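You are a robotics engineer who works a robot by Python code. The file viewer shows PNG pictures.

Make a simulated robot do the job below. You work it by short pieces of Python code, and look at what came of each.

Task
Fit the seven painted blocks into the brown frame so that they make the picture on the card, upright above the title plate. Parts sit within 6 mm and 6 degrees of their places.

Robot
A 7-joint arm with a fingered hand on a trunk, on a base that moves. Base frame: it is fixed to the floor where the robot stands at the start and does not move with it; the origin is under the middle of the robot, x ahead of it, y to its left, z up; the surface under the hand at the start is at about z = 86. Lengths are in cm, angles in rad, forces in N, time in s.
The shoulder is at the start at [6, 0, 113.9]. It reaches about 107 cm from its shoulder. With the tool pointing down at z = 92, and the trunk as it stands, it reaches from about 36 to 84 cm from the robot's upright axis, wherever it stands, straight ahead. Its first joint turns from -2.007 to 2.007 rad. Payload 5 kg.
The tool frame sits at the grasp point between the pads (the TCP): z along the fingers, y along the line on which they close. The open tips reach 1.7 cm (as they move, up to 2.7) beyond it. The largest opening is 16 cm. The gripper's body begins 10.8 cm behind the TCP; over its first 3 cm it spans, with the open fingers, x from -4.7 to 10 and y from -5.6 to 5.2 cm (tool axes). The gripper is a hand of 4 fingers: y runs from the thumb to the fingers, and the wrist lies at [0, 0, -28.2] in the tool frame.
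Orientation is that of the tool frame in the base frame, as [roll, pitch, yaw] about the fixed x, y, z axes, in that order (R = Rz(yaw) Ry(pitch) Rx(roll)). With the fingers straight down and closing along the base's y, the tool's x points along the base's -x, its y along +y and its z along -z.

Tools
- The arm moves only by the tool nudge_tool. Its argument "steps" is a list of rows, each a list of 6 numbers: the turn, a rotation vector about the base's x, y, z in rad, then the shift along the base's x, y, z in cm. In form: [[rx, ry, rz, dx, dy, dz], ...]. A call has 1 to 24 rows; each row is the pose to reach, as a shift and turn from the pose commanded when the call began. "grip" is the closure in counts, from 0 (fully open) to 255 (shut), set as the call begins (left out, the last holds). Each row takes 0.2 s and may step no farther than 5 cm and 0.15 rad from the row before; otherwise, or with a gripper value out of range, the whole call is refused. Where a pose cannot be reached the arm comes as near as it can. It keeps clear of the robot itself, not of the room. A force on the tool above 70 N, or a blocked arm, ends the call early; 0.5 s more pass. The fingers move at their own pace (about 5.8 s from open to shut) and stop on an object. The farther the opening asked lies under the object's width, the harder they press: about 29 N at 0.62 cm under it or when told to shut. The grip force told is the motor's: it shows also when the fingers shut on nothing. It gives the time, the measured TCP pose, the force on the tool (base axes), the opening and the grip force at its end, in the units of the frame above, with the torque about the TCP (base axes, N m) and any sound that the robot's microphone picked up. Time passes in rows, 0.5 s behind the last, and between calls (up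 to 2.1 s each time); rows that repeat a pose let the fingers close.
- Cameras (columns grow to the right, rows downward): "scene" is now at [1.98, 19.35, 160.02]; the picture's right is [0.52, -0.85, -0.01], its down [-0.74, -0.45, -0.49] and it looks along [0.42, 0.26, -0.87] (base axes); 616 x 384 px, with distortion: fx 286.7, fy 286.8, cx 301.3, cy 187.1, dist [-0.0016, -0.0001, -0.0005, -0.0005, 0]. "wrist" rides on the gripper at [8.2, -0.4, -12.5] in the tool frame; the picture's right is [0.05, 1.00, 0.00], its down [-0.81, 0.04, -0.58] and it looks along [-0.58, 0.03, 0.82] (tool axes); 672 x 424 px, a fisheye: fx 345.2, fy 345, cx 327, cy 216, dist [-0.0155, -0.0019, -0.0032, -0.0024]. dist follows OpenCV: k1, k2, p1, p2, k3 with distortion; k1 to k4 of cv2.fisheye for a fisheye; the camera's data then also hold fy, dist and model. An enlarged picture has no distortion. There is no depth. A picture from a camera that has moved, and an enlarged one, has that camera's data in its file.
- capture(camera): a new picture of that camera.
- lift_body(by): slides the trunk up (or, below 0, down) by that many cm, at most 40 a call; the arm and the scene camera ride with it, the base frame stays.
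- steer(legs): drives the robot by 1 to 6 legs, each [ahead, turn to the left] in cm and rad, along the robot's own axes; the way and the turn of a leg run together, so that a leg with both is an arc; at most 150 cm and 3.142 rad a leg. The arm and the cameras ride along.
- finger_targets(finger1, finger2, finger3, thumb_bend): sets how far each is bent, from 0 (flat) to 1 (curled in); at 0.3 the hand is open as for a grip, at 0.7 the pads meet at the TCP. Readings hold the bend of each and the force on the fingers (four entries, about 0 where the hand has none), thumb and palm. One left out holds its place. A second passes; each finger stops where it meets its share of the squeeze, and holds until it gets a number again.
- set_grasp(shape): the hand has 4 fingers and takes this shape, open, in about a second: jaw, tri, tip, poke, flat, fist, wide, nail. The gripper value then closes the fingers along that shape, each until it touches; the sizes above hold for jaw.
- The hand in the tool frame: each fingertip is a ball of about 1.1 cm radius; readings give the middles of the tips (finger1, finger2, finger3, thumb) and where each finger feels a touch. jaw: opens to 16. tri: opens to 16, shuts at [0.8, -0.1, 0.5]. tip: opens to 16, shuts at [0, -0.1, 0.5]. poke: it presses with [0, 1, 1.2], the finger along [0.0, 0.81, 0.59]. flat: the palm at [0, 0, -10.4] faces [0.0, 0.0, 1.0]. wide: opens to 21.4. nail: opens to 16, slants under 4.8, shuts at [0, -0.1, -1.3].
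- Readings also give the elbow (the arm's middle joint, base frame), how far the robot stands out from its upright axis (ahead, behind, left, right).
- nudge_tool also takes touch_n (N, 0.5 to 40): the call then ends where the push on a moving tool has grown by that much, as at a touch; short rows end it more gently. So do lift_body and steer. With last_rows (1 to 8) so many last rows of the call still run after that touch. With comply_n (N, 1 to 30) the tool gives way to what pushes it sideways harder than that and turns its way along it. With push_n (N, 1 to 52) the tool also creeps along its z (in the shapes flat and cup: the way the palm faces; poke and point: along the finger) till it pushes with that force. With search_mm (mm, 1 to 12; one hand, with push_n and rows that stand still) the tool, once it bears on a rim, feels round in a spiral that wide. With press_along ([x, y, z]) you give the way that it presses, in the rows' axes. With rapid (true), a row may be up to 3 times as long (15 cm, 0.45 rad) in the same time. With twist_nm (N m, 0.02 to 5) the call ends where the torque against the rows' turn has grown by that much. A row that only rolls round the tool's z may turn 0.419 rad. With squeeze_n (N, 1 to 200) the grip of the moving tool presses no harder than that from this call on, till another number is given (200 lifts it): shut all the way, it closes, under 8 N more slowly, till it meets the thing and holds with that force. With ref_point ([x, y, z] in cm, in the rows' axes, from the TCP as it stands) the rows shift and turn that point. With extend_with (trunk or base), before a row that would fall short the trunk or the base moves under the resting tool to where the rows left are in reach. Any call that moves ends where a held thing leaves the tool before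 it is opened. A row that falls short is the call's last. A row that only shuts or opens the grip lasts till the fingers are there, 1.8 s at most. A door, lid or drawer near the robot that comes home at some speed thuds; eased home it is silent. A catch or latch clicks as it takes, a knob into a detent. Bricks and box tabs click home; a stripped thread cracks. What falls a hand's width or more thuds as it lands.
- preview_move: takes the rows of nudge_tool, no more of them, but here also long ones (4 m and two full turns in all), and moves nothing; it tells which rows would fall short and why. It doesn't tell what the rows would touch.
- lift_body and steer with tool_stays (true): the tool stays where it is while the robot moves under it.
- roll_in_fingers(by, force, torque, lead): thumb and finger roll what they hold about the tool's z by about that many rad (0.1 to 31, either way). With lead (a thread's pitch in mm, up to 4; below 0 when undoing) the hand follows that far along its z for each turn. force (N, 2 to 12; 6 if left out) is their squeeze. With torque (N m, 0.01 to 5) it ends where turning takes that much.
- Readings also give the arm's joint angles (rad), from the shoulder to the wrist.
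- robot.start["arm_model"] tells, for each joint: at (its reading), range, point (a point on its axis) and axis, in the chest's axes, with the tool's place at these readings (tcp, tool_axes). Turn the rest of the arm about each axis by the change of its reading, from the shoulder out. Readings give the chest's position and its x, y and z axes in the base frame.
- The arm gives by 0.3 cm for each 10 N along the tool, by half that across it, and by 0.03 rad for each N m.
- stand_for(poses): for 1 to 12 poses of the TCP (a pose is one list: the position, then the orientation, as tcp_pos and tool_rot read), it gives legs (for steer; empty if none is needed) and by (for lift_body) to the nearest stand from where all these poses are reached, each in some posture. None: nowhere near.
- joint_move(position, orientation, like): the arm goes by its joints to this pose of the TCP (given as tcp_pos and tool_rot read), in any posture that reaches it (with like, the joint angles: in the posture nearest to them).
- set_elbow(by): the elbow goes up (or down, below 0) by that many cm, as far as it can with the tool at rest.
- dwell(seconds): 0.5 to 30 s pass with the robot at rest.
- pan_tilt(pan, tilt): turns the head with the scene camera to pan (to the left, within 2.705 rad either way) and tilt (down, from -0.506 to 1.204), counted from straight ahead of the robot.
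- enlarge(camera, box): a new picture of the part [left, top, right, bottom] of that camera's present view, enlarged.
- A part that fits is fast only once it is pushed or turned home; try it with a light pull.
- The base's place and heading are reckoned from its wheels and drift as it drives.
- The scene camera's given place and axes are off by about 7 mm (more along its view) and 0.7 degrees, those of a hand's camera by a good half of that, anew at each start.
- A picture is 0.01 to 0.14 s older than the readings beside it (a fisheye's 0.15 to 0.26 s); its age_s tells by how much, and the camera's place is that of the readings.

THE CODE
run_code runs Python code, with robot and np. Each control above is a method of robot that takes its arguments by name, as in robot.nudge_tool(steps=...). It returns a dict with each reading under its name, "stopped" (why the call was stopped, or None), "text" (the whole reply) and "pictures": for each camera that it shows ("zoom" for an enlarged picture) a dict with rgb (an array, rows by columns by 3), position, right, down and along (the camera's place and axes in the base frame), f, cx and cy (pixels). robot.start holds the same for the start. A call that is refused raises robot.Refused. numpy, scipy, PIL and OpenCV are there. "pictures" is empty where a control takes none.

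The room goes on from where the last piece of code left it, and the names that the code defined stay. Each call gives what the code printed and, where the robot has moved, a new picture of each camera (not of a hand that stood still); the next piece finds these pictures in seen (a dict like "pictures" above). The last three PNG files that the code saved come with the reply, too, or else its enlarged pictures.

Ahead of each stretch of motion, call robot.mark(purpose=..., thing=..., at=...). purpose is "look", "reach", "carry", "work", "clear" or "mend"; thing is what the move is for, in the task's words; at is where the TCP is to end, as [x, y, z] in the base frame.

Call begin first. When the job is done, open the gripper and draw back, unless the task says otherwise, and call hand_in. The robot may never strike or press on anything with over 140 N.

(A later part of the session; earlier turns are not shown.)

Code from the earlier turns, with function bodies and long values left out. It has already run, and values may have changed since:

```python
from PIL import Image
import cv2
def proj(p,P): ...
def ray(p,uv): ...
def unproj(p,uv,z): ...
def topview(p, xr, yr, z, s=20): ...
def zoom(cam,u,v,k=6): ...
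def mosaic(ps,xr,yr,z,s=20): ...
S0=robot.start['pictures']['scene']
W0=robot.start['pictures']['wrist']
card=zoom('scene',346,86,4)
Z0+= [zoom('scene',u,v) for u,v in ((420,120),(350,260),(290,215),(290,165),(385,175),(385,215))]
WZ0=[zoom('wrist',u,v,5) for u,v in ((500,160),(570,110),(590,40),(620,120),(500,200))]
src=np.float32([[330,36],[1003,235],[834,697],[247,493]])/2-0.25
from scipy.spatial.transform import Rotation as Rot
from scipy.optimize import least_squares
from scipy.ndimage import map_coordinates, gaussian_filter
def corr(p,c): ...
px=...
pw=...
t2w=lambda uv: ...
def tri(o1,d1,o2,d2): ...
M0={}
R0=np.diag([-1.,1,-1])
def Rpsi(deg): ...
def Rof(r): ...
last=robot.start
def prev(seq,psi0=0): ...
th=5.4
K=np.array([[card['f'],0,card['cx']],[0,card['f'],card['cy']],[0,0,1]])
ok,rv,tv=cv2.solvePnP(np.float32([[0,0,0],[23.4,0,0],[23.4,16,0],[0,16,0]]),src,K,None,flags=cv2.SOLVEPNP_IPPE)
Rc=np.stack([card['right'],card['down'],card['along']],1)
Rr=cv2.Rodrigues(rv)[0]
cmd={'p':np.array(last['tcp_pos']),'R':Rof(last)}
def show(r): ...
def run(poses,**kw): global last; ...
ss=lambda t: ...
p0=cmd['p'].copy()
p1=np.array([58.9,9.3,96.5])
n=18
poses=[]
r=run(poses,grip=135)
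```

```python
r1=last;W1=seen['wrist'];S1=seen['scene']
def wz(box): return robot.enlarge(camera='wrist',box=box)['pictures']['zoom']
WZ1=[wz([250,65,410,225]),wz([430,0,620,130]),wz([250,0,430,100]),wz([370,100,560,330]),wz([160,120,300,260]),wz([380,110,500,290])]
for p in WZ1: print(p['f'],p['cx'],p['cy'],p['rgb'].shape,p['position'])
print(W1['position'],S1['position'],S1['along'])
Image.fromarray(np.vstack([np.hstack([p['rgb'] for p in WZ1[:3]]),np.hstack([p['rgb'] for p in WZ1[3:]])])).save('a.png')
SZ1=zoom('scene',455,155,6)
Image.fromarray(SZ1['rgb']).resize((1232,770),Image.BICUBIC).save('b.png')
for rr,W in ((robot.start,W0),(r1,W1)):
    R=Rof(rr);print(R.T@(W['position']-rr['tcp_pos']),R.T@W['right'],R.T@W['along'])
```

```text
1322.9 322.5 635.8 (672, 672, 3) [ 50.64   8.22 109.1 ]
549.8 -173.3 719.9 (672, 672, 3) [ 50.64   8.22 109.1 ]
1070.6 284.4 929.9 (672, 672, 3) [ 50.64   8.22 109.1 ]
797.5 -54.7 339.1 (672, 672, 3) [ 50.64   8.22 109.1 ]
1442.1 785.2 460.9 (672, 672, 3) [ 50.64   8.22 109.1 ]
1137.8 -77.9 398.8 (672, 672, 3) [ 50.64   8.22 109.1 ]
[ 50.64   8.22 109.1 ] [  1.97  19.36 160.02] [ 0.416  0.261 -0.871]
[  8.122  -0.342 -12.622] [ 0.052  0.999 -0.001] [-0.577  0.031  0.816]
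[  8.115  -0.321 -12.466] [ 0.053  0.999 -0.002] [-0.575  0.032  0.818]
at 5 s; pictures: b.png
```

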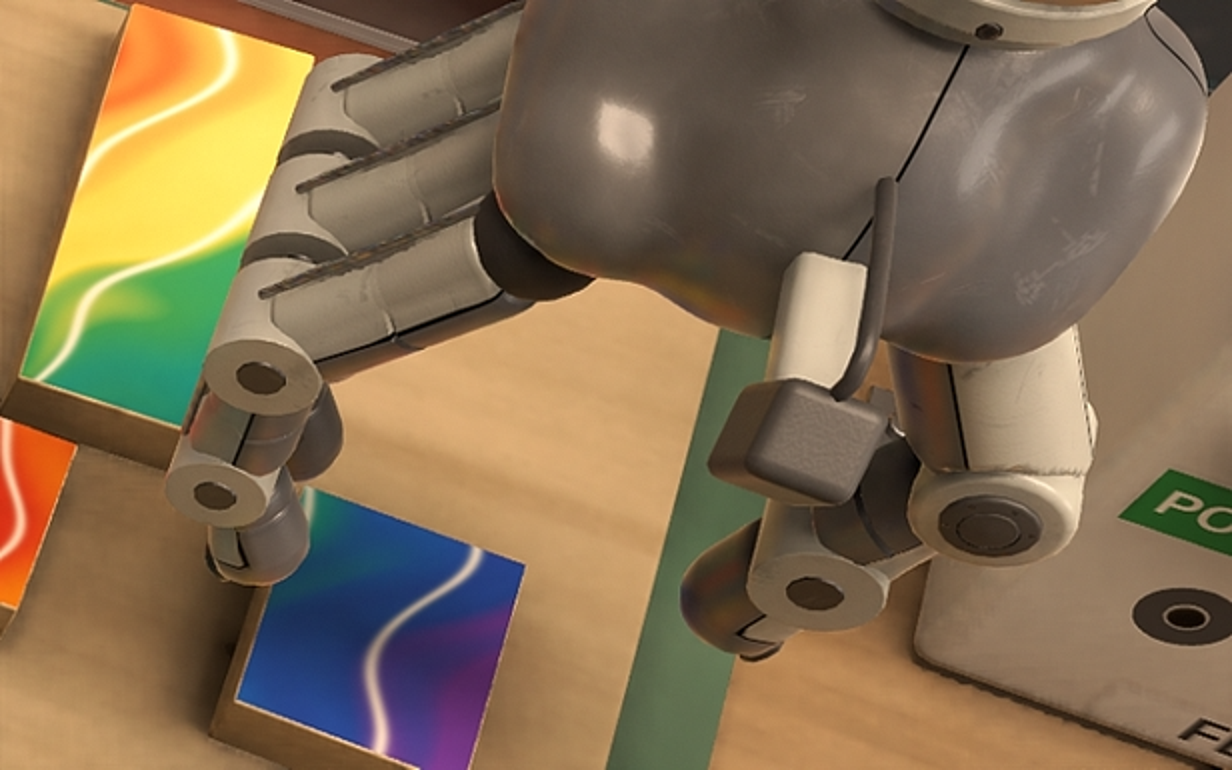

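View /workdir/runs/start0/a.png

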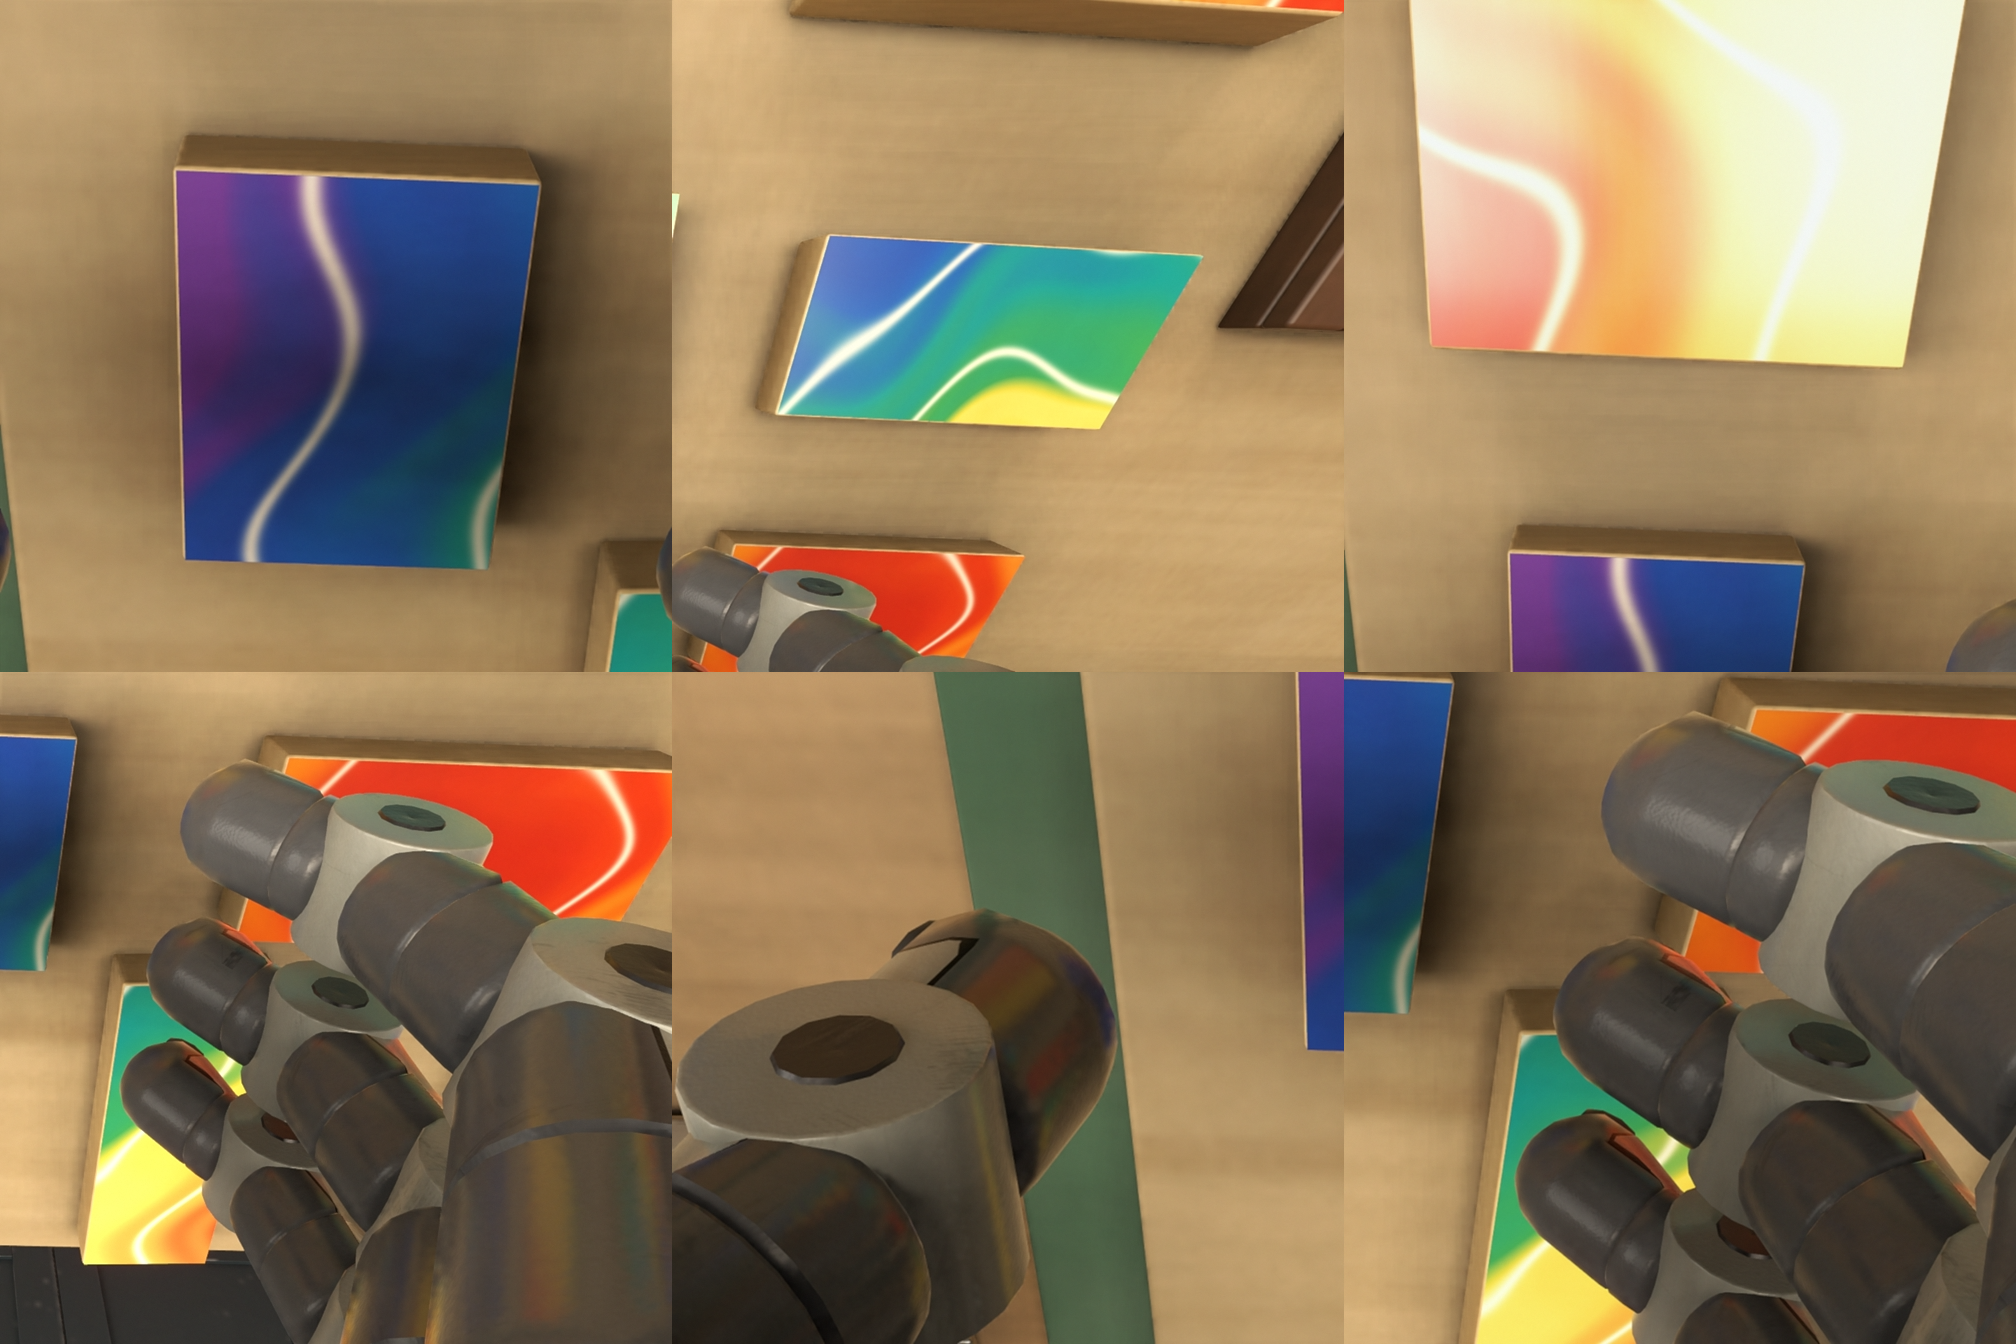

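```python
def rect(m,z):
    x,y,a,lx,ly=m[:5];ex=np.array([np.cos(a),np.sin(a),0]);ey=np.array([-np.sin(a),np.cos(a),0]);c=np.array([x,y,z])
    return np.array([c+ex*lx/2+ey*ly/2,c+ex*lx/2-ey*ly/2,c-ex*lx/2-ey*ly/2,c-ex*lx/2+ey*ly/2])
def edge(p,a,b,rng=0.3,N=30,thr=12,nrm=None):
    if 'g' not in p: p['g']=gaussian_filter(p['rgb'].astype(float),(0.8,0.8,0))
    t=np.linspace(0.06,0.94,N);P=a+(b-a)*t[:,None]
    if ((P-p['position'])@p['along']).min()<1: return np.zeros((0,2))
    d=(b-a)/np.linalg.norm(b-a);n3=np.cross(d,[0,0,1.])
    u=proj(p,P);du=proj(p,P+d*0.01)-u;du/=np.linalg.norm(du,axis=1,keepdims=True);nu=np.stack([-du[:,1],du[:,0]],1)
    k=max(3,np.abs(((proj(p,P+n3*rng)-u)*nu).sum(1)).mean());o=np.arange(-k,k+.01,0.25)
    U=u[:,None]+nu[:,None]*o[None,:,None];h,w=p['rgb'].shape[:2]
    ok=((U[...,0]>2)&(U[...,0]<w-3)&(U[...,1]>2)&(U[...,1]<h-3)).all(1)
    if ok.sum()<5: return np.zeros((0,2))
    U=U[ok];u=u[ok];nu=nu[ok];t=t[ok];t=(t-t[0])/(t[-1]-t[0])
    V=np.stack([map_coordinates(p['g'][...,c],[U[...,1],U[...,0]],order=1) for c in range(3)],-1)
    G=gaussian_filter(np.linalg.norm(np.gradient(V,axis=1),axis=-1)*4,(0,2))
    L=len(o);i0,i1=np.meshgrid(np.arange(0,L,2),np.arange(0,L,2));idx=np.rint(i0[...,None]*(1-t)+i1[...,None]*t).astype(int)
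    sc=G[np.arange(len(t)),idx].sum(-1);bi=idx[np.unravel_index(sc.argmax(),sc.shape)]
    out=[]
    for j,i in enumerate(bi):
        lo=max(i-5,0);hi=min(i+6,L);m=lo+G[j,lo:hi].argmax()
        if lo<m<hi-1 and G[j,m]>thr: out.append(u[j]+nu[j]*o[m])
    return np.array(out) if len(out)>=6 else np.zeros((0,2))
def eres(p,uv,a,b):
    n=np.cross(a-p['position'],b-p['position']);n/=np.linalg.norm(n)
    return ray(p,uv)@n*np.linalg.norm((a+b)/2-p['position'])
# corner based first fit
cobs=[]
for k in px:
    for i,a in enumerate(px[k]): cobs.append(('s',Z0[0],k,i,proj(Z0[0],t2w(a)),0.05))
for k in pw:
    for i,a in enumerate(pw[k]):
        if a: cobs.append(('w',WZ0[0],k,i,proj(WZ0[0],t2w(a)),0.05))
for j,k,i,uv in [(0,'Q',2,(175,169)),(0,'Q',3,(540,183)),(0,'Q',0,(490,569)),(0,'Q',1,(185,559)),(1,'D',2,(829-672,236)),(1,'D',3,(1202-672,256)),(1,'D',0,(1101-672,429)),(1,'D',1,(777-672,414)),
   (1,'R',2,(734-672,545)),(1,'R',3,(1023-672,555)),(2,'C',1,(1431-1344,346)),(2,'C',0,(1903-1344,367)),(3,'A',2,(122,984-672)),(3,'A',1,(84,1263-672))]:
    cobs.append(('w',WZ1[j],k,i,np.array(uv,float),0.03))
names=list(M0)
def unpack(x): return x[:6],x[6:12],x[12],x[13],{k:x[14+5*i:19+5*i] for i,k in enumerate(names)}
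def fun(x):
    cs,cw,zt,zf,M=unpack(x);res=[cs[:3]/np.array([.4,.4,.7]),cs[3:]/0.007,cw[:3]/0.25,cw[3:]/0.004]
    for c,p,k,i,uv,sg in cobs:
        q=corr(p,cs if c=='s' else cw);P=rect(M[k],zf if k[0]=='F' else zt)[i]
        res.append(np.cross(ray(q,uv),P-q['position'])/(sg*(2 if k[0]=='F' else 1)))
    return np.concatenate(res)
x0=np.concatenate([np.zeros(12),[89.5,89.6]]+[M0[k] for k in names])
sol=least_squares(fun,x0);cs,cw,zt,zf,M=unpack(sol.x)
sd=np.sqrt(np.diag(np.linalg.inv(sol.jac.T@sol.jac)))
print(sol.cost,len(sol.fun),cs,cw,zt,zf,sd[:19])
for k in M: print(k,M[k],np.degrees(M[k][2]))
R=Rof(r1);off=np.array([8.15,-0.36,-12.52]);tcp=W1['position']-R@off;print('tcp by cam',tcp)
q=corr(W1,cw)
for uv,xx in (((577,201),4.2),((505,142),4.2),((187,197),1.3),((106,257),1.5)):
    d=R.T@ray(q,uv);o=R.T@(q['position']-tcp);print(o+d*(xx-o[0])/d[0])
ims=[]
for j in (4,5):
    q=corr(WZ1[j],cw);im=q['rgb'].copy()
    for tpos in r1['fingertips']:
        c=tcp+R@np.array(tpos);d=c-q['position'];d/=np.linalg.norm(d);e1=np.cross(d,[0,1,0]);e1/=np.linalg.norm(e1);e2=np.cross(d,e1)
        a=np.linspace(0,6.283,60);uv=proj(q,c+1.1*(np.cos(a)[:,None]*e1+np.sin(a)[:,None]*e2))
        cv2.polylines(im,[np.int32(uv*8)],True,(0,255,0),1,cv2.LINE_AA,3)
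    ims.append(im)
Image.fromarray(np.hstack(ims)).save('a.png')
```

```text
22.284248123238413 225 [ 0.091 -0.752  0.613 -0.008 -0.003 -0.009] [-0.097 -0.325 -0.139 -0.009  0.002 -0.002] 89.11222498914428 89.32653585950293 [0.26  0.282 0.271 0.003 0.003 0.002 0.224 0.221 0.237 0.002 0.001 0.002 0.245 0.263 0.241 0.235 0.003 0.058 0.045]
A [68.735 18.806  0.16  13.244  4.803] 9.161547261413967
R [57.407 23.187  0.111  5.337 10.77 ] 6.342423223594053
Q [59.361  9.916  0.11   6.803  5.434] 6.277575304172345
D [48.475 22.27   0.109  4.3   10.597] 6.246262262672106
C [49.935  8.89   0.105  5.61   7.806] 6.0084966715774515
E [39.659 20.294  0.105  4.98  12.275] 6.0356567284011335
P [29.87  22.752  0.107  8.782  5.353] 6.106983520128992
Fo [35.66  43.306  0.108 19.407 27.05 ] 6.182539532284965
Fi [35.625 43.317  0.106 16.111 23.5  ] 6.090270558172683
tcp by cam [58.681  9.352 96.556]
[ 4.2    7.682 -5.052]
[ 4.2    6.847 -0.9  ]
[ 1.3   -5.61  -1.525]
[ 1.5   -7.251 -5.504]
at 5 s; pictures: a.png
```

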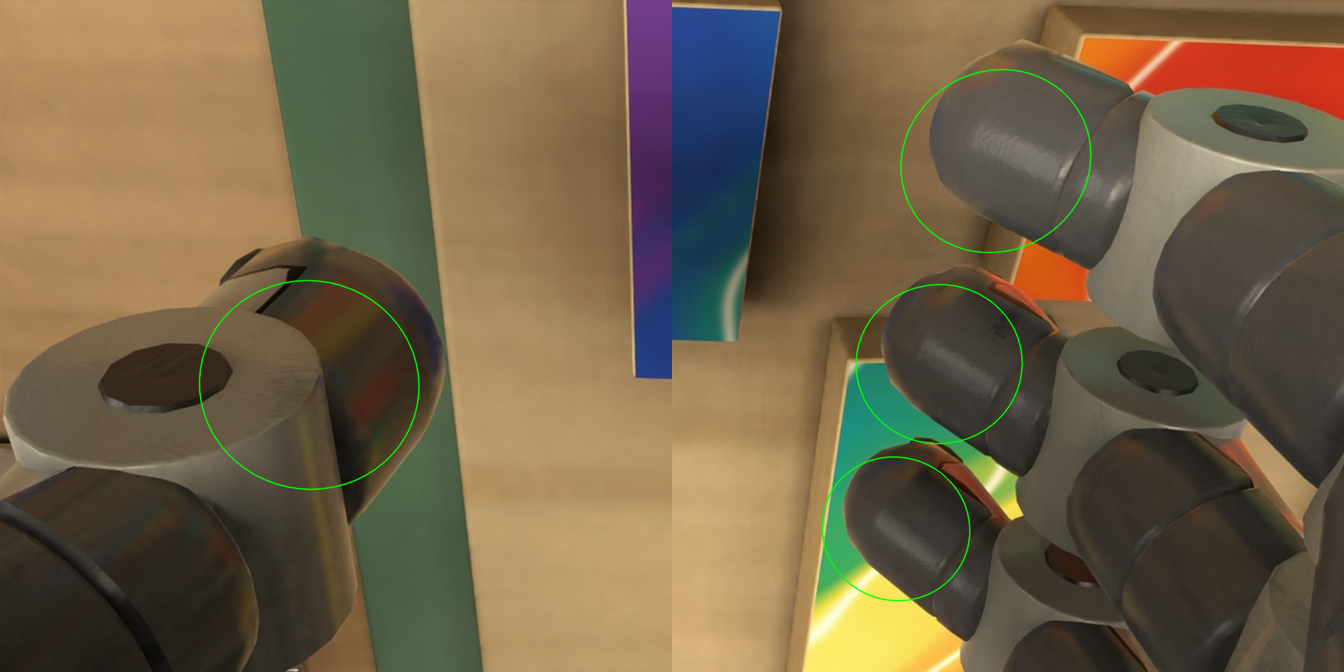

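```python
sil=[(4,3,[(443,350),(436,318),(420,293),(395,268),(370,252),(340,241),(440,375),(432,397)]),
(5,0,[(930,135),(933,112),(945,88),(965,68),(990,53),(935,160),(948,182),(965,197)]),
(5,1,[(883,338),(888,315),(900,295),(920,277),(888,362),(900,383)]),
(5,2,[(845,505),(850,485),(862,467),(880,452),(848,528),(858,547)])]
tips1=np.array([[3,4.79,.6],[0,4.79,.6],[-3,4.79,.6],[0,-4.97,.42]])
# tool rotation from the camera's axes
def Rcam(p): 
    U,_,Vt=np.linalg.svd(np.stack([p['right'],p['down'],p['along']],1));return U@Vt
hist=[(robot.start,W0),(r1,W1)]
def mount():
    global Rm,off
    Rm=Rot.from_matrix([Rof(r).T@Rcam(W) for r,W in hist]).mean().as_matrix()
    return np.array([Rof(r).T@(W['position']-r['tcp_pos']) for r,W in hist])
mount();off=np.array([8.17,-0.37,-12.52])
def tool(W):
    R=Rcam(W)@Rm.T;return W['position']-R@off,R
def silres(cw,rf,rt):
    tcp,R=tool(W1);res=[]
    for j,i,uv in sil:
        uv=np.array(uv,float)-[672*(j-4),0];q=corr(WZ1[j],cw);c=tcp+R@tips1[i]
        res.append((np.linalg.norm(np.cross(ray(q,uv),c-q['position']),axis=1)-(rt if i==3 else rf))/0.05)
    return np.concatenate(res)
def fun2(x): return np.concatenate([fun(x[:-2]),silres(x[6:12],x[-2],x[-1])])
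sol=least_squares(fun2,np.r_[sol.x,1.1,1.27]);cs,cw,zt,zf,M=unpack(sol.x)
sd=np.sqrt(np.diag(np.linalg.inv(sol.jac.T@sol.jac)))
print(sol.cost,len(sol.fun),cs,cw,zt,zf,sol.x[-2:],sd[:19]);print(silres(cw,*sol.x[-2:]))
for k in M: print(k,M[k],np.degrees(M[k][2]))
def hz(q,uv,P):
    X,e=tri(q['position'],ray(q,uv),P,np.array([0,0,1.]));return P[2]-X[2],e
print('thick',hz(corr(WZ1[0],cw),(187,135),rect(M['Q'],zt)[2]),hz(corr(WZ1[0],cw),(529,150),rect(M['Q'],zt)[3]),hz(corr(WZ1[3],cw),(112,954-672),rect(M['A'],zt)[2]),hz(corr(WZ1[3],cw),(268,735-672),rect(M['R'],zt)[2]))
im=mosaic([corr(p,cs) for p in Z0],(22,50),(26,60),zf,35)
for k in ('Fo','Fi'):
    P=rect(M[k],zf);cv2.polylines(im,[np.int32(np.stack([(60-P[:,1])*35,(50-P[:,0])*35],1)*8)],True,(0,255,0),1,cv2.LINE_AA,3)
Image.fromarray(im).save('a.png')
print(tool(W1)[0],Rot.from_matrix(tool(W1)[1]@R0.T).as_euler('xyz',degrees=True),tool(W0)[0])
```

```text
27.52934694386278 253 [ 0.268 -1.023  0.695 -0.008 -0.002 -0.008] [-0.274 -0.011  0.098 -0.008  0.002 -0.001] 89.0675215325926 89.28858279264846 [0.973 1.184] [0.216 0.246 0.2   0.003 0.002 0.002 0.044 0.031 0.103 0.002 0.001 0.001 0.109 0.142 0.071 0.054 0.003 0.056 0.045]
[ 0.483  0.399 -0.183 -0.426 -0.293  0.051  0.154 -0.185  0.666  0.848  0.718  0.369  0.364  0.29  -0.091 -0.362  0.116  0.146  0.196  0.535 -0.368 -0.529
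 -0.387 -0.774 -1.09  -0.79  -0.06   0.201]
A [69.162 18.709  0.159 13.256  4.809] 9.115729151225674
R [57.825 23.11   0.11   5.344 10.791] 6.296740399647448
Q [59.77   9.813  0.109  6.81   5.442] 6.2361328289834965
D [48.878 22.199  0.108  4.308 10.62 ] 6.209287056400623
C [50.333  8.793  0.104  5.618  7.819] 5.963635919893254
E [40.05  20.227  0.105  4.987 12.298] 5.993350256165976
P [30.247 22.7    0.106  8.797  5.363] 6.054446465093307
Fo [36.06  43.274  0.107 19.435 27.083] 6.134279620393347
Fi [36.025 43.286  0.105 16.134 23.528] 6.0428650920001274
thick (np.float64(1.8425626149431764), np.float64(0.029194123535735136)) (np.float64(1.674428743095632), np.float64(0.037532175393901177)) (np.float64(1.761768637274173), np.float64(0.023175786376142)) (np.float64(1.5929886045371404), np.float64(0.08100598248192148))
[58.682  9.371 96.544] [0.071 0.253 5.427] [ 44.296 -14.571 116.933]
at 5 s; pictures: a.png
```

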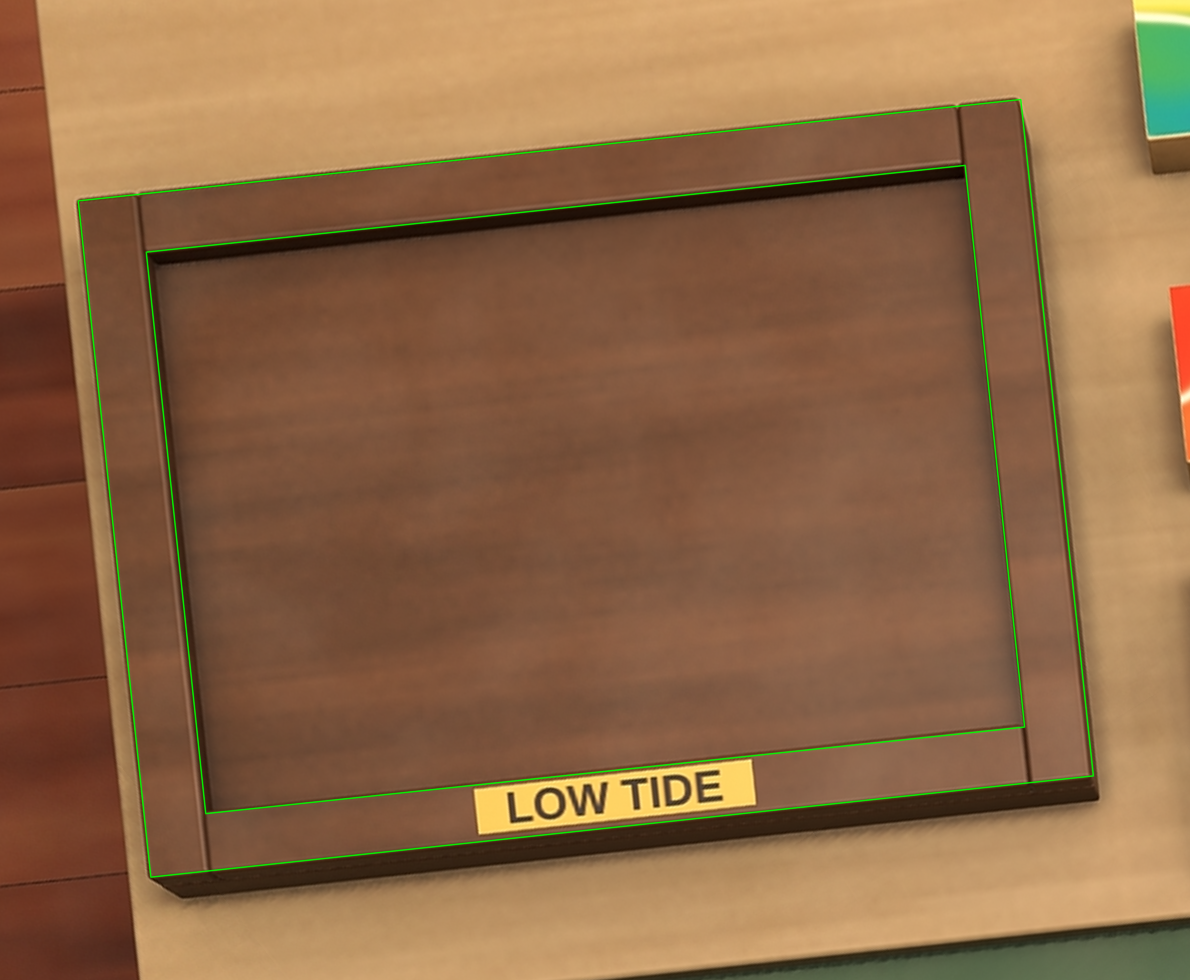

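```python
cnt=lambda w:int(round((16-w)/16*255))
def sync(W=None):
    W=W or robot.capture(camera='wrist')['pictures']['wrist']
    cmd['p'],cmd['R']=tool(W);return W
def eul(R): return Rot.from_matrix(R@R0.T).as_euler('xyz',degrees=True)
sync(W1)
m=M['Q'];ex=np.array([np.cos(m[2]),np.sin(m[2]),0]);ey=np.array([-ex[1],ex[0],0])
g=np.array([m[0],m[1],0])-0.25*ex-0.1*ey
from scipy.spatial.transform import Slerp
def slerp(Ra,Rb,t): return Rot.from_rotvec(Rot.from_matrix(Rb@Ra.T).as_rotvec()*t).as_matrix()@Ra
Rg=Rpsi(np.degrees(m[2]));p0=cmd['p'].copy()
zs=[95.8,94.8,93.7,92.6,91.6,90.8,90.2,89.8,89.55]+list(np.arange(89.4,88.45,-0.1))
poses=[]
for z in zs:
    s=ss((p0[2]-z)/(p0[2]-91.6));p=p0+(g-p0)*s;p[2]=z;poses.append((p,slerp(cmd['R'],Rg,s)))
robot.mark(purpose='reach',thing='small blue painted block',at=[g[0],g[1],89.1])
r2=run(poses,grip=cnt(6.6),touch_n=3)
print(r2['text']);W2=sync();print(g,cmd['p'],eul(cmd['R']));hist.append((r2,r2['pictures']['wrist']))
WZ2=[wz([215,100,445,330])]
```

```text
t 9.2 stop stopped in row 15: the force on the tool changed by as much as was asked; the commanded pose now lies on the row's line, as far along as the tool got | tcp [59.48  9.75 89.09] eul [-0.091 -0.115  6.336] F [-0.5, -0.7, 0.6] w 6.59 ff 0.0 [0.5, 0.1, 0.2, 0.0, 0.0, 0.0]
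  tips [[2.99, 4.32, 0.59], [-0.04, 4.36, 0.64], [-2.98, 4.23, 0.59], [0.05, -4.59, 0.41]] z [88.487 88.443 88.499 88.687] q [-0.089, 0.564, 0.119, 1.854, -0.319, 0.833, -1.634]
clock: 9.2
tcp_pos: [59.48, 9.75, 89.09]
tool_rot: [-3.14, 0.002, -3.031]
ft_force: [-0.5, -0.7, 0.6]
wrist_torque: [0.04, -0.01, 0.01]
gripper_width: 6.59
finger_force: 0.0
shape: jaw
bend: [0.54, 0.54, 0.54, 0.53]
finger forces: [0.5, 0.1, 0.2, 0.0, 0.0, 0.0]
fingertips: [[2.99, 4.32, 0.59], [-0.04, 4.36, 0.64], [-2.98, 4.23, 0.59], [0.05, -4.59, 0.41]]
touch: [[3.09, 4.39, 1.89], -, -, -]
joint angles: [-0.089, 0.564, 0.119, 1.854, -0.319, 0.833, -1.634]
elbow: [29.9, 2.6, 144.41]
joints allow a turn about the tool's z of: [6.283, -1.745]
trunk travel left (down, up): [-74.8, 24.2]
robot x, y, heading: [0.32, -0.19, 0.002]
stands out: [65.6, 30.2, 34.5, 34.5]
chest position: [1.32, 0.05, 114.18]
chest axes: [[0.9999, 0.0, -0.0122], [0.0, 1.0, -0.0001], [0.0122, 0.0001, 0.9999]]
head pan, tilt: [0.55, 1.047]
stopped in row 15: the force on the tool changed by as much as was asked; the commanded pose now lies on the row's line, as far along as the tool got
[59.532  9.686  0.   ] [59.592  9.571 89.201] [-0.136 -0.083  6.261]
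Traceback (most recent call last):
  File "code10", line 19, in <module>
    print(r2['text']);W2=sync();print(g,cmd['p'],eul(cmd['R']));hist.append((r2,r2['pictures']['wrist']))
                                                                                ~~~~~~~~~~~~~~^^^^^^^^^
KeyError: 'wrist'
at 9 s; pictures: scene, wrist
```

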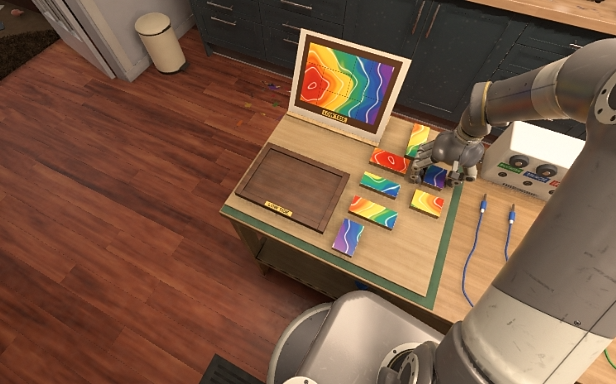

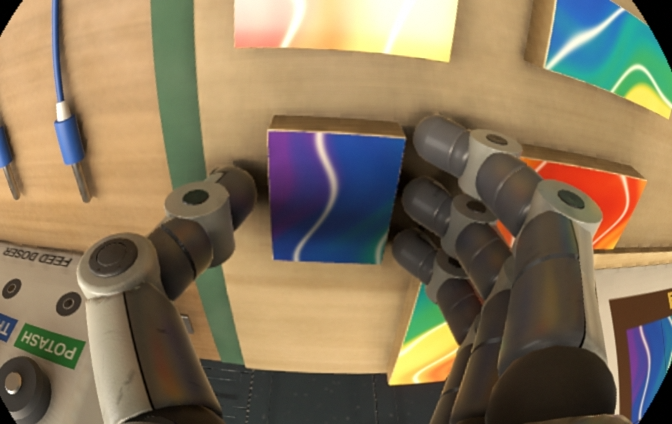

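```python
hist.append((r2,W2));print(mount())
WZ2=[wz([235,90,435,290]),wz([220,0,480,140]),wz([480,0,660,240])]
def collect(ps,objs,rng=0.3,thr=10):
    E=[]
    for j,q in enumerate(ps):
        for k,P in objs.items():
            for i in range(4):
                uv=edge(q,P[i],P[(i+1)%4],rng,thr=thr)
                if len(uv): E.append((j,k,i,uv))
    return E
def overlay(ps,objs,E,fn='a.png'):
    ims=[]
    for j,q in enumerate(ps):
        im=q['rgb'].copy()
        for k,P in objs.items():
            if ((P-q['position'])@q['along']).min()>1:
                for u in proj(q,P): cv2.circle(im,tuple(int(v) for v in np.clip(u*8,-1e5,1e5)),32,(255,0,255),1,cv2.LINE_AA,3)
        for jj,k,i,uv in E:
            if jj==j:
                for u in uv: cv2.circle(im,tuple(int(v) for v in u*8),10,(0,0,0),-1,cv2.LINE_AA,3)
        ims.append(im)
    while len(ims)%2: ims.append(ims[0]*0)
    im=np.vstack([np.hstack(ims[i:i+2]) for i in range(0,len(ims),2)])
    if im.shape[0]>1000: im=cv2.resize(im,None,fx=.85,fy=.85,interpolation=cv2.INTER_AREA)
    Image.fromarray(im).save(fn)
def shiftcam(q,d):
    q=dict(q);q['position']=q['position']+d[:3];R=Rot.from_rotvec(d[3:6]).as_matrix()
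    for a in ('right','down','along'): q[a]=R@q[a]
    return q
for ZZ in (WZ1[:4],WZ2):
    ps=[corr(p,cw) for p in ZZ];objs={k:rect(M[k],zt) for k in 'QCD'}
    E=collect(ps,objs)
    f=lambda d:np.concatenate([eres(shiftcam(ps[j],d),uv,objs[k][i],objs[k][(i+1)%4])/0.03/np.sqrt(len(uv)) for j,k,i,uv in E]+[d[3:]/0.002])
    s=least_squares(f,np.zeros(6),loss='soft_l1',f_scale=0.3);print(s.x[:3],np.degrees(s.x[3:]),s.cost)
    print([(k,i,len(uv),round(float(np.median(eres(shiftcam(ps[j],s.x),uv,objs[k][i],objs[k][(i+1)%4]))),3)) for j,k,i,uv in E])
overlay(ps[:2],objs,E)
```

```text
[[  8.122  -0.342 -12.622]
 [  8.115  -0.321 -12.466]
 [  8.072  -0.54  -12.635]]
[-0.047  0.014 -0.014] [ 0.002 -0.069 -0.087] 1.768938135046571
[('Q', 0, 30, 0.007), ('Q', 1, 30, 0.012), ('Q', 2, 30, 0.006), ('Q', 3, 29, -0.004), ('D', 0, 27, -0.004), ('D', 1, 30, 0.018), ('D', 2, 26, -0.003), ('D', 3, 30, -0.0), ('Q', 1, 9, 0.013), ('Q', 2, 30, 0.006), ('Q', 3, 8, -0.001), ('C', 0, 30, 0.006), ('C', 1, 24, -0.031), ('C', 3, 26, 0.012), ('Q', 0, 6, 0.016), ('Q', 2, 10, 0.01), ('Q', 3, 30, 0.002)]
[-0.109  0.131 -0.135] [ 0.021 -0.044  0.071] 1.8310000458423255
[('Q', 0, 29, 0.021), ('Q', 1, 28, 0.001), ('Q', 2, 30, 0.007), ('Q', 3, 29, -0.0), ('Q', 1, 15, -0.009), ('Q', 2, 29, 0.009), ('Q', 3, 13, -0.004), ('C', 0, 30, 0.005), ('C', 1, 18, 0.002), ('C', 3, 21, 0.002), ('Q', 2, 23, 0.02), ('Q', 3, 26, 0.005), ('C', 0, 23, 0.016), ('C', 2, 23, -0.007), ('C', 3, 30, 0.007), ('D', 0, 21, -0.004), ('D', 1, 30, 0.023), ('D', 2, 25, 0.006), ('D', 3, 26, 0.008)]
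at 9 s; pictures: a.png
```

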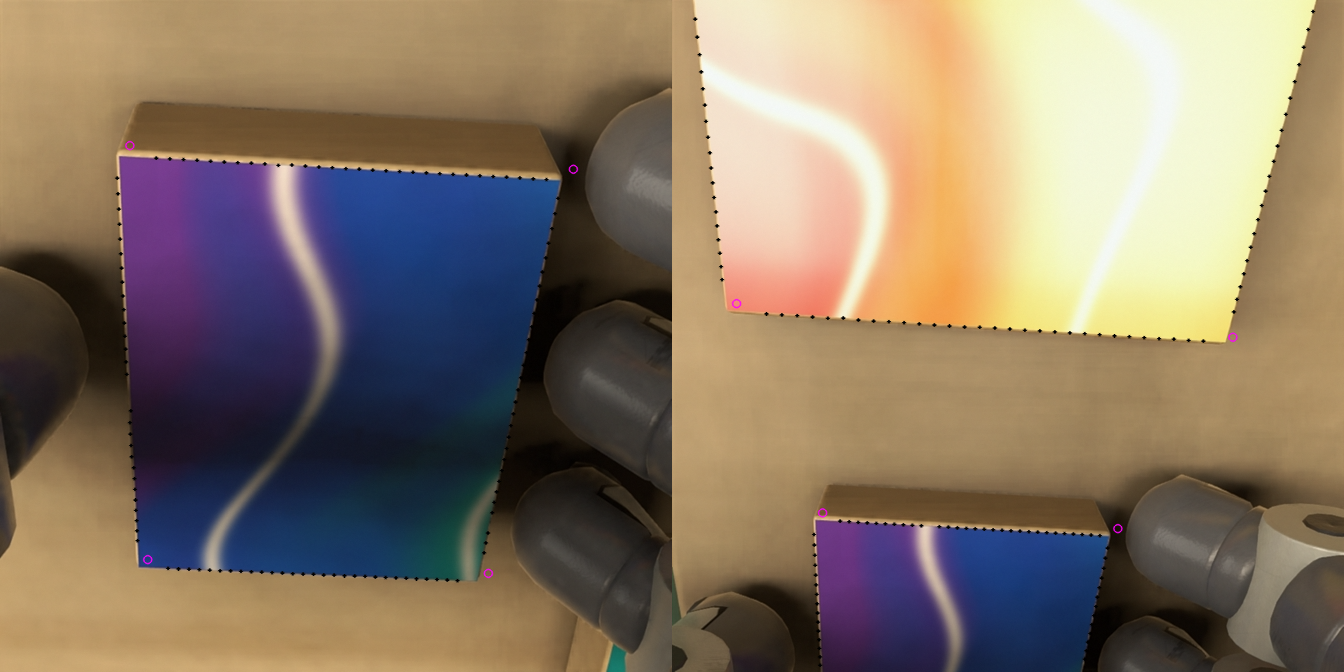

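```python
q=shiftcam(ps[0],s.x)
print('thick',hz(q,(140,103),rect(M['Q'],zt)[2]),hz(q,(540,126),rect(M['Q'],zt)[3]))
cmd['p']=cmd['p']+s.x[:3];cmd['R']=Rg
p=cmd['p']+[0,0,0.12]+0.08*ey
r3=run([(p,Rg)]*5,grip=255,squeeze_n=10)
print(r3['text'])
W3=robot.capture(camera='wrist')['pictures']['wrist'];hist.append((r3,W3))
WZ3=[wz([235,90,435,290]),wz([220,0,480,140]),wz([480,0,660,240])]
Image.fromarray(np.hstack([WZ2[0]['rgb'],WZ3[0]['rgb']])).save('a.png')
```

```text
thick (np.float64(1.9253705082878696), np.float64(0.05380647509116935)) (np.float64(1.7525336258463113), np.float64(0.051938799993403444))
t 10.6 stop None | tcp [59.54  9.64 89.23] eul [-0.091 -0.115  6.336] F [-0.1, -0.1, -1.3] w 5.19 ff 10.4 [2.9, 2.9, 2.9, 0.1, 8.7, 0.0]
  tips [[3.0, 3.62, 0.55], [0.04, 3.61, 0.67], [-2.98, 3.66, 0.63], [0.0, -3.76, 0.4]] z [88.668 88.554 88.6   88.836] q [-0.091, 0.562, 0.119, 1.855, -0.321, 0.834, -1.632]
clock: 10.6
tcp_pos: [59.54, 9.64, 89.23]
tool_rot: [-3.14, 0.002, -3.031]
ft_force: [-0.1, -0.1, -1.3]
mean force: [0.05, -0.28, 0.37]
wrist_torque: [-0.01, 0.02, 0.01]
gripper_width: 5.19
finger_force: 10.4
shape: jaw
bend: [0.57, 0.57, 0.57, 0.57]
finger forces: [2.9, 2.9, 2.9, 0.1, 8.7, 0.0]
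fingertips: [[3.0, 3.62, 0.55], [0.04, 3.61, 0.67], [-2.98, 3.66, 0.63], [0.0, -3.76, 0.4]]
touch: [[2.94, 2.76, 0.63], [-0.06, 2.68, 0.56], [-3.04, 2.69, 0.63], [-0.02, -2.83, 0.41]]
joint angles: [-0.091, 0.562, 0.119, 1.855, -0.321, 0.834, -1.632]
elbow: [29.82, 2.44, 144.56]
joints allow a turn about the tool's z of: [6.283, -1.745]
trunk travel left (down, up): [-74.8, 24.2]
robot x, y, heading: [0.32, -0.19, 0.002]
stands out: [65.6, 30.2, 34.5, 34.5]
chest position: [1.33, 0.05, 114.18]
chest axes: [[0.9999, 0.0, -0.0123], [0.0, 1.0, -0.0001], [0.0123, 0.0001, 0.9999]]
head pan, tilt: [0.55, 1.047]
at 11 s; pictures: scene, wrist, a.png
```

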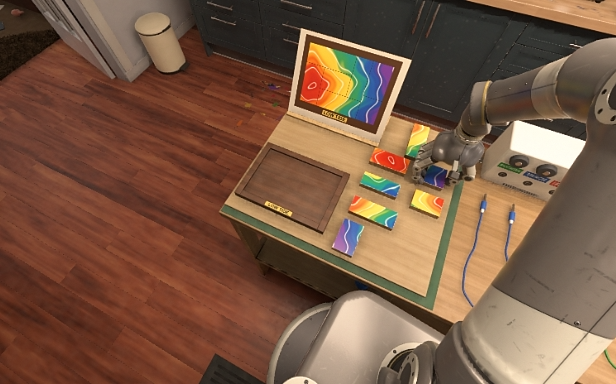

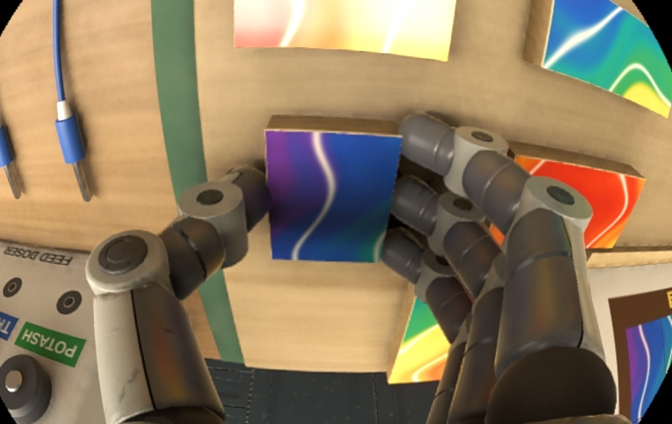

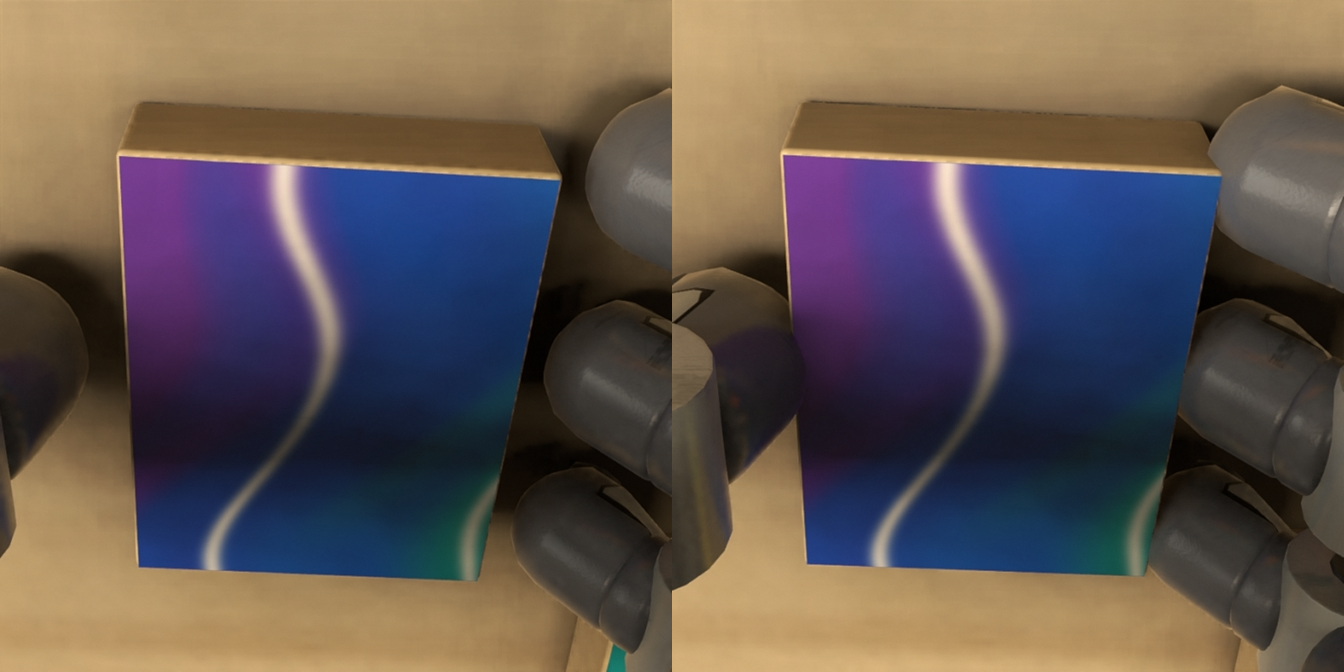

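```python
def trap(t,a=0.15):
    t=np.clip(t,0,1);v=1/(1-a)
    return v*t*t/(2*a) if t<a else (1-v*(1-t)**2/(2*a) if t>1-a else v*(t-a/2))
def arc(p1,R1,zh,n,turn=None,i0=1.5,up=5,dn=6,iend=1,r0=None,a=0.2):
    p0=cmd['p'].copy();Ra=cmd['R'];out=[]
    if turn is None: turn=(eul(R1)[2]-eul(Ra)[2]+180)%360-180
    else: turn=turn+(eul(R1)[2]-eul(Ra)[2]-turn+180)%360-180
    Rz=lambda d:Rot.from_euler('z',d,degrees=True).as_matrix()
    Rb=Rz(-turn)@R1; r0=i0 if r0 is None else r0
    for i in range(1,n+1):
        s=ss((i-i0)/(n-iend-i0));p=p0+(p1-p0)*s
        p[2]=p0[2]+(zh-p0[2])*ss(i/up)+(p1[2]-zh)*ss((i-(n-dn))/dn)
        u=trap((i-r0)/(n-r0),a);out.append((p,Rz(turn*u)@slerp(Ra,Rb,u)))
    return out
def Fax():
    a=M['Fi'][2];return np.array([M['Fi'][0],M['Fi'][1],0]),np.array([np.cos(a),np.sin(a),0]),np.array([-np.sin(a),np.cos(a),0])
Fc,fx,fy=Fax();ez=np.array([0,0,1.]);fa=np.degrees(M['Fi'][2])
rotv=lambda ax,d:Rot.from_rotvec(np.asarray(ax)*np.radians(d)).as_matrix()
p1=Fc+fx*(-8.05+3.45-0.25+0.4)+fy*(-11.75+2.76+0.4)+ez*92.6
robot.mark(purpose='carry',thing='small blue painted block',at=[p1[0],p1[1],90.8])
r4=run(arc(p1,rotv(fx,-5)@Rpsi(fa),95,16))
W4=sync();hist.append((r4,W4));print(p1,cmd['p'],eul(cmd['R']))
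```

```text
t 14.7 stop None | tcp [32.43 34.34 92.6 ] eul [-4.961 -0.172  5.993] F [-0.4, -0.3, -0.6] w 5.13 ff 10.5 [3.2, 3.2, 3.2, 0.0, 9.4, 0.1]
  tips [[3.0, 3.62, 0.55], [0.04, 3.61, 0.67], [-3.04, 3.53, 0.62], [0.0, -3.76, 0.4]] z [91.73  91.62  91.686 92.527] q [-0.733, 0.353, 0.278, 2.128, -0.469, 0.874, -0.724]
[32.504 34.275 92.6  ] [32.68  34.264 92.731] [-5.244 -0.294  6.037]
at 15 s; pictures: scene, wrist
```

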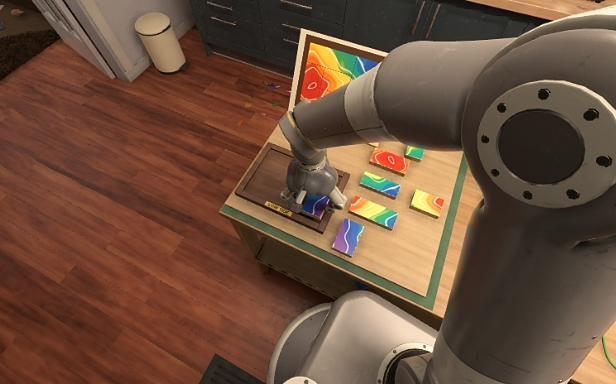

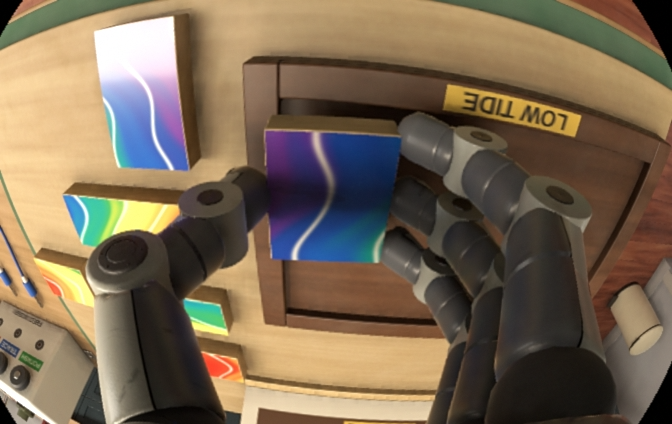

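```python
WZ4=[wz([235,90,435,290]),wz([225,35,405,150]),wz([400,45,600,170]),wz([70,5,290,260]),wz([170,250,450,390]),wz([540,90,671,300])]
Image.fromarray(np.hstack([WZ4[1]['rgb'],WZ4[2]['rgb']])).save('a.png')
Image.fromarray(np.hstack([WZ4[3]['rgb'],WZ4[4]['rgb']])).save('b.png')
Image.fromarray(np.hstack([WZ4[0]['rgb'],WZ4[5]['rgb']])).save('c.png')
```

```text
at 15 s; pictures: a.png, b.png, c.png
```

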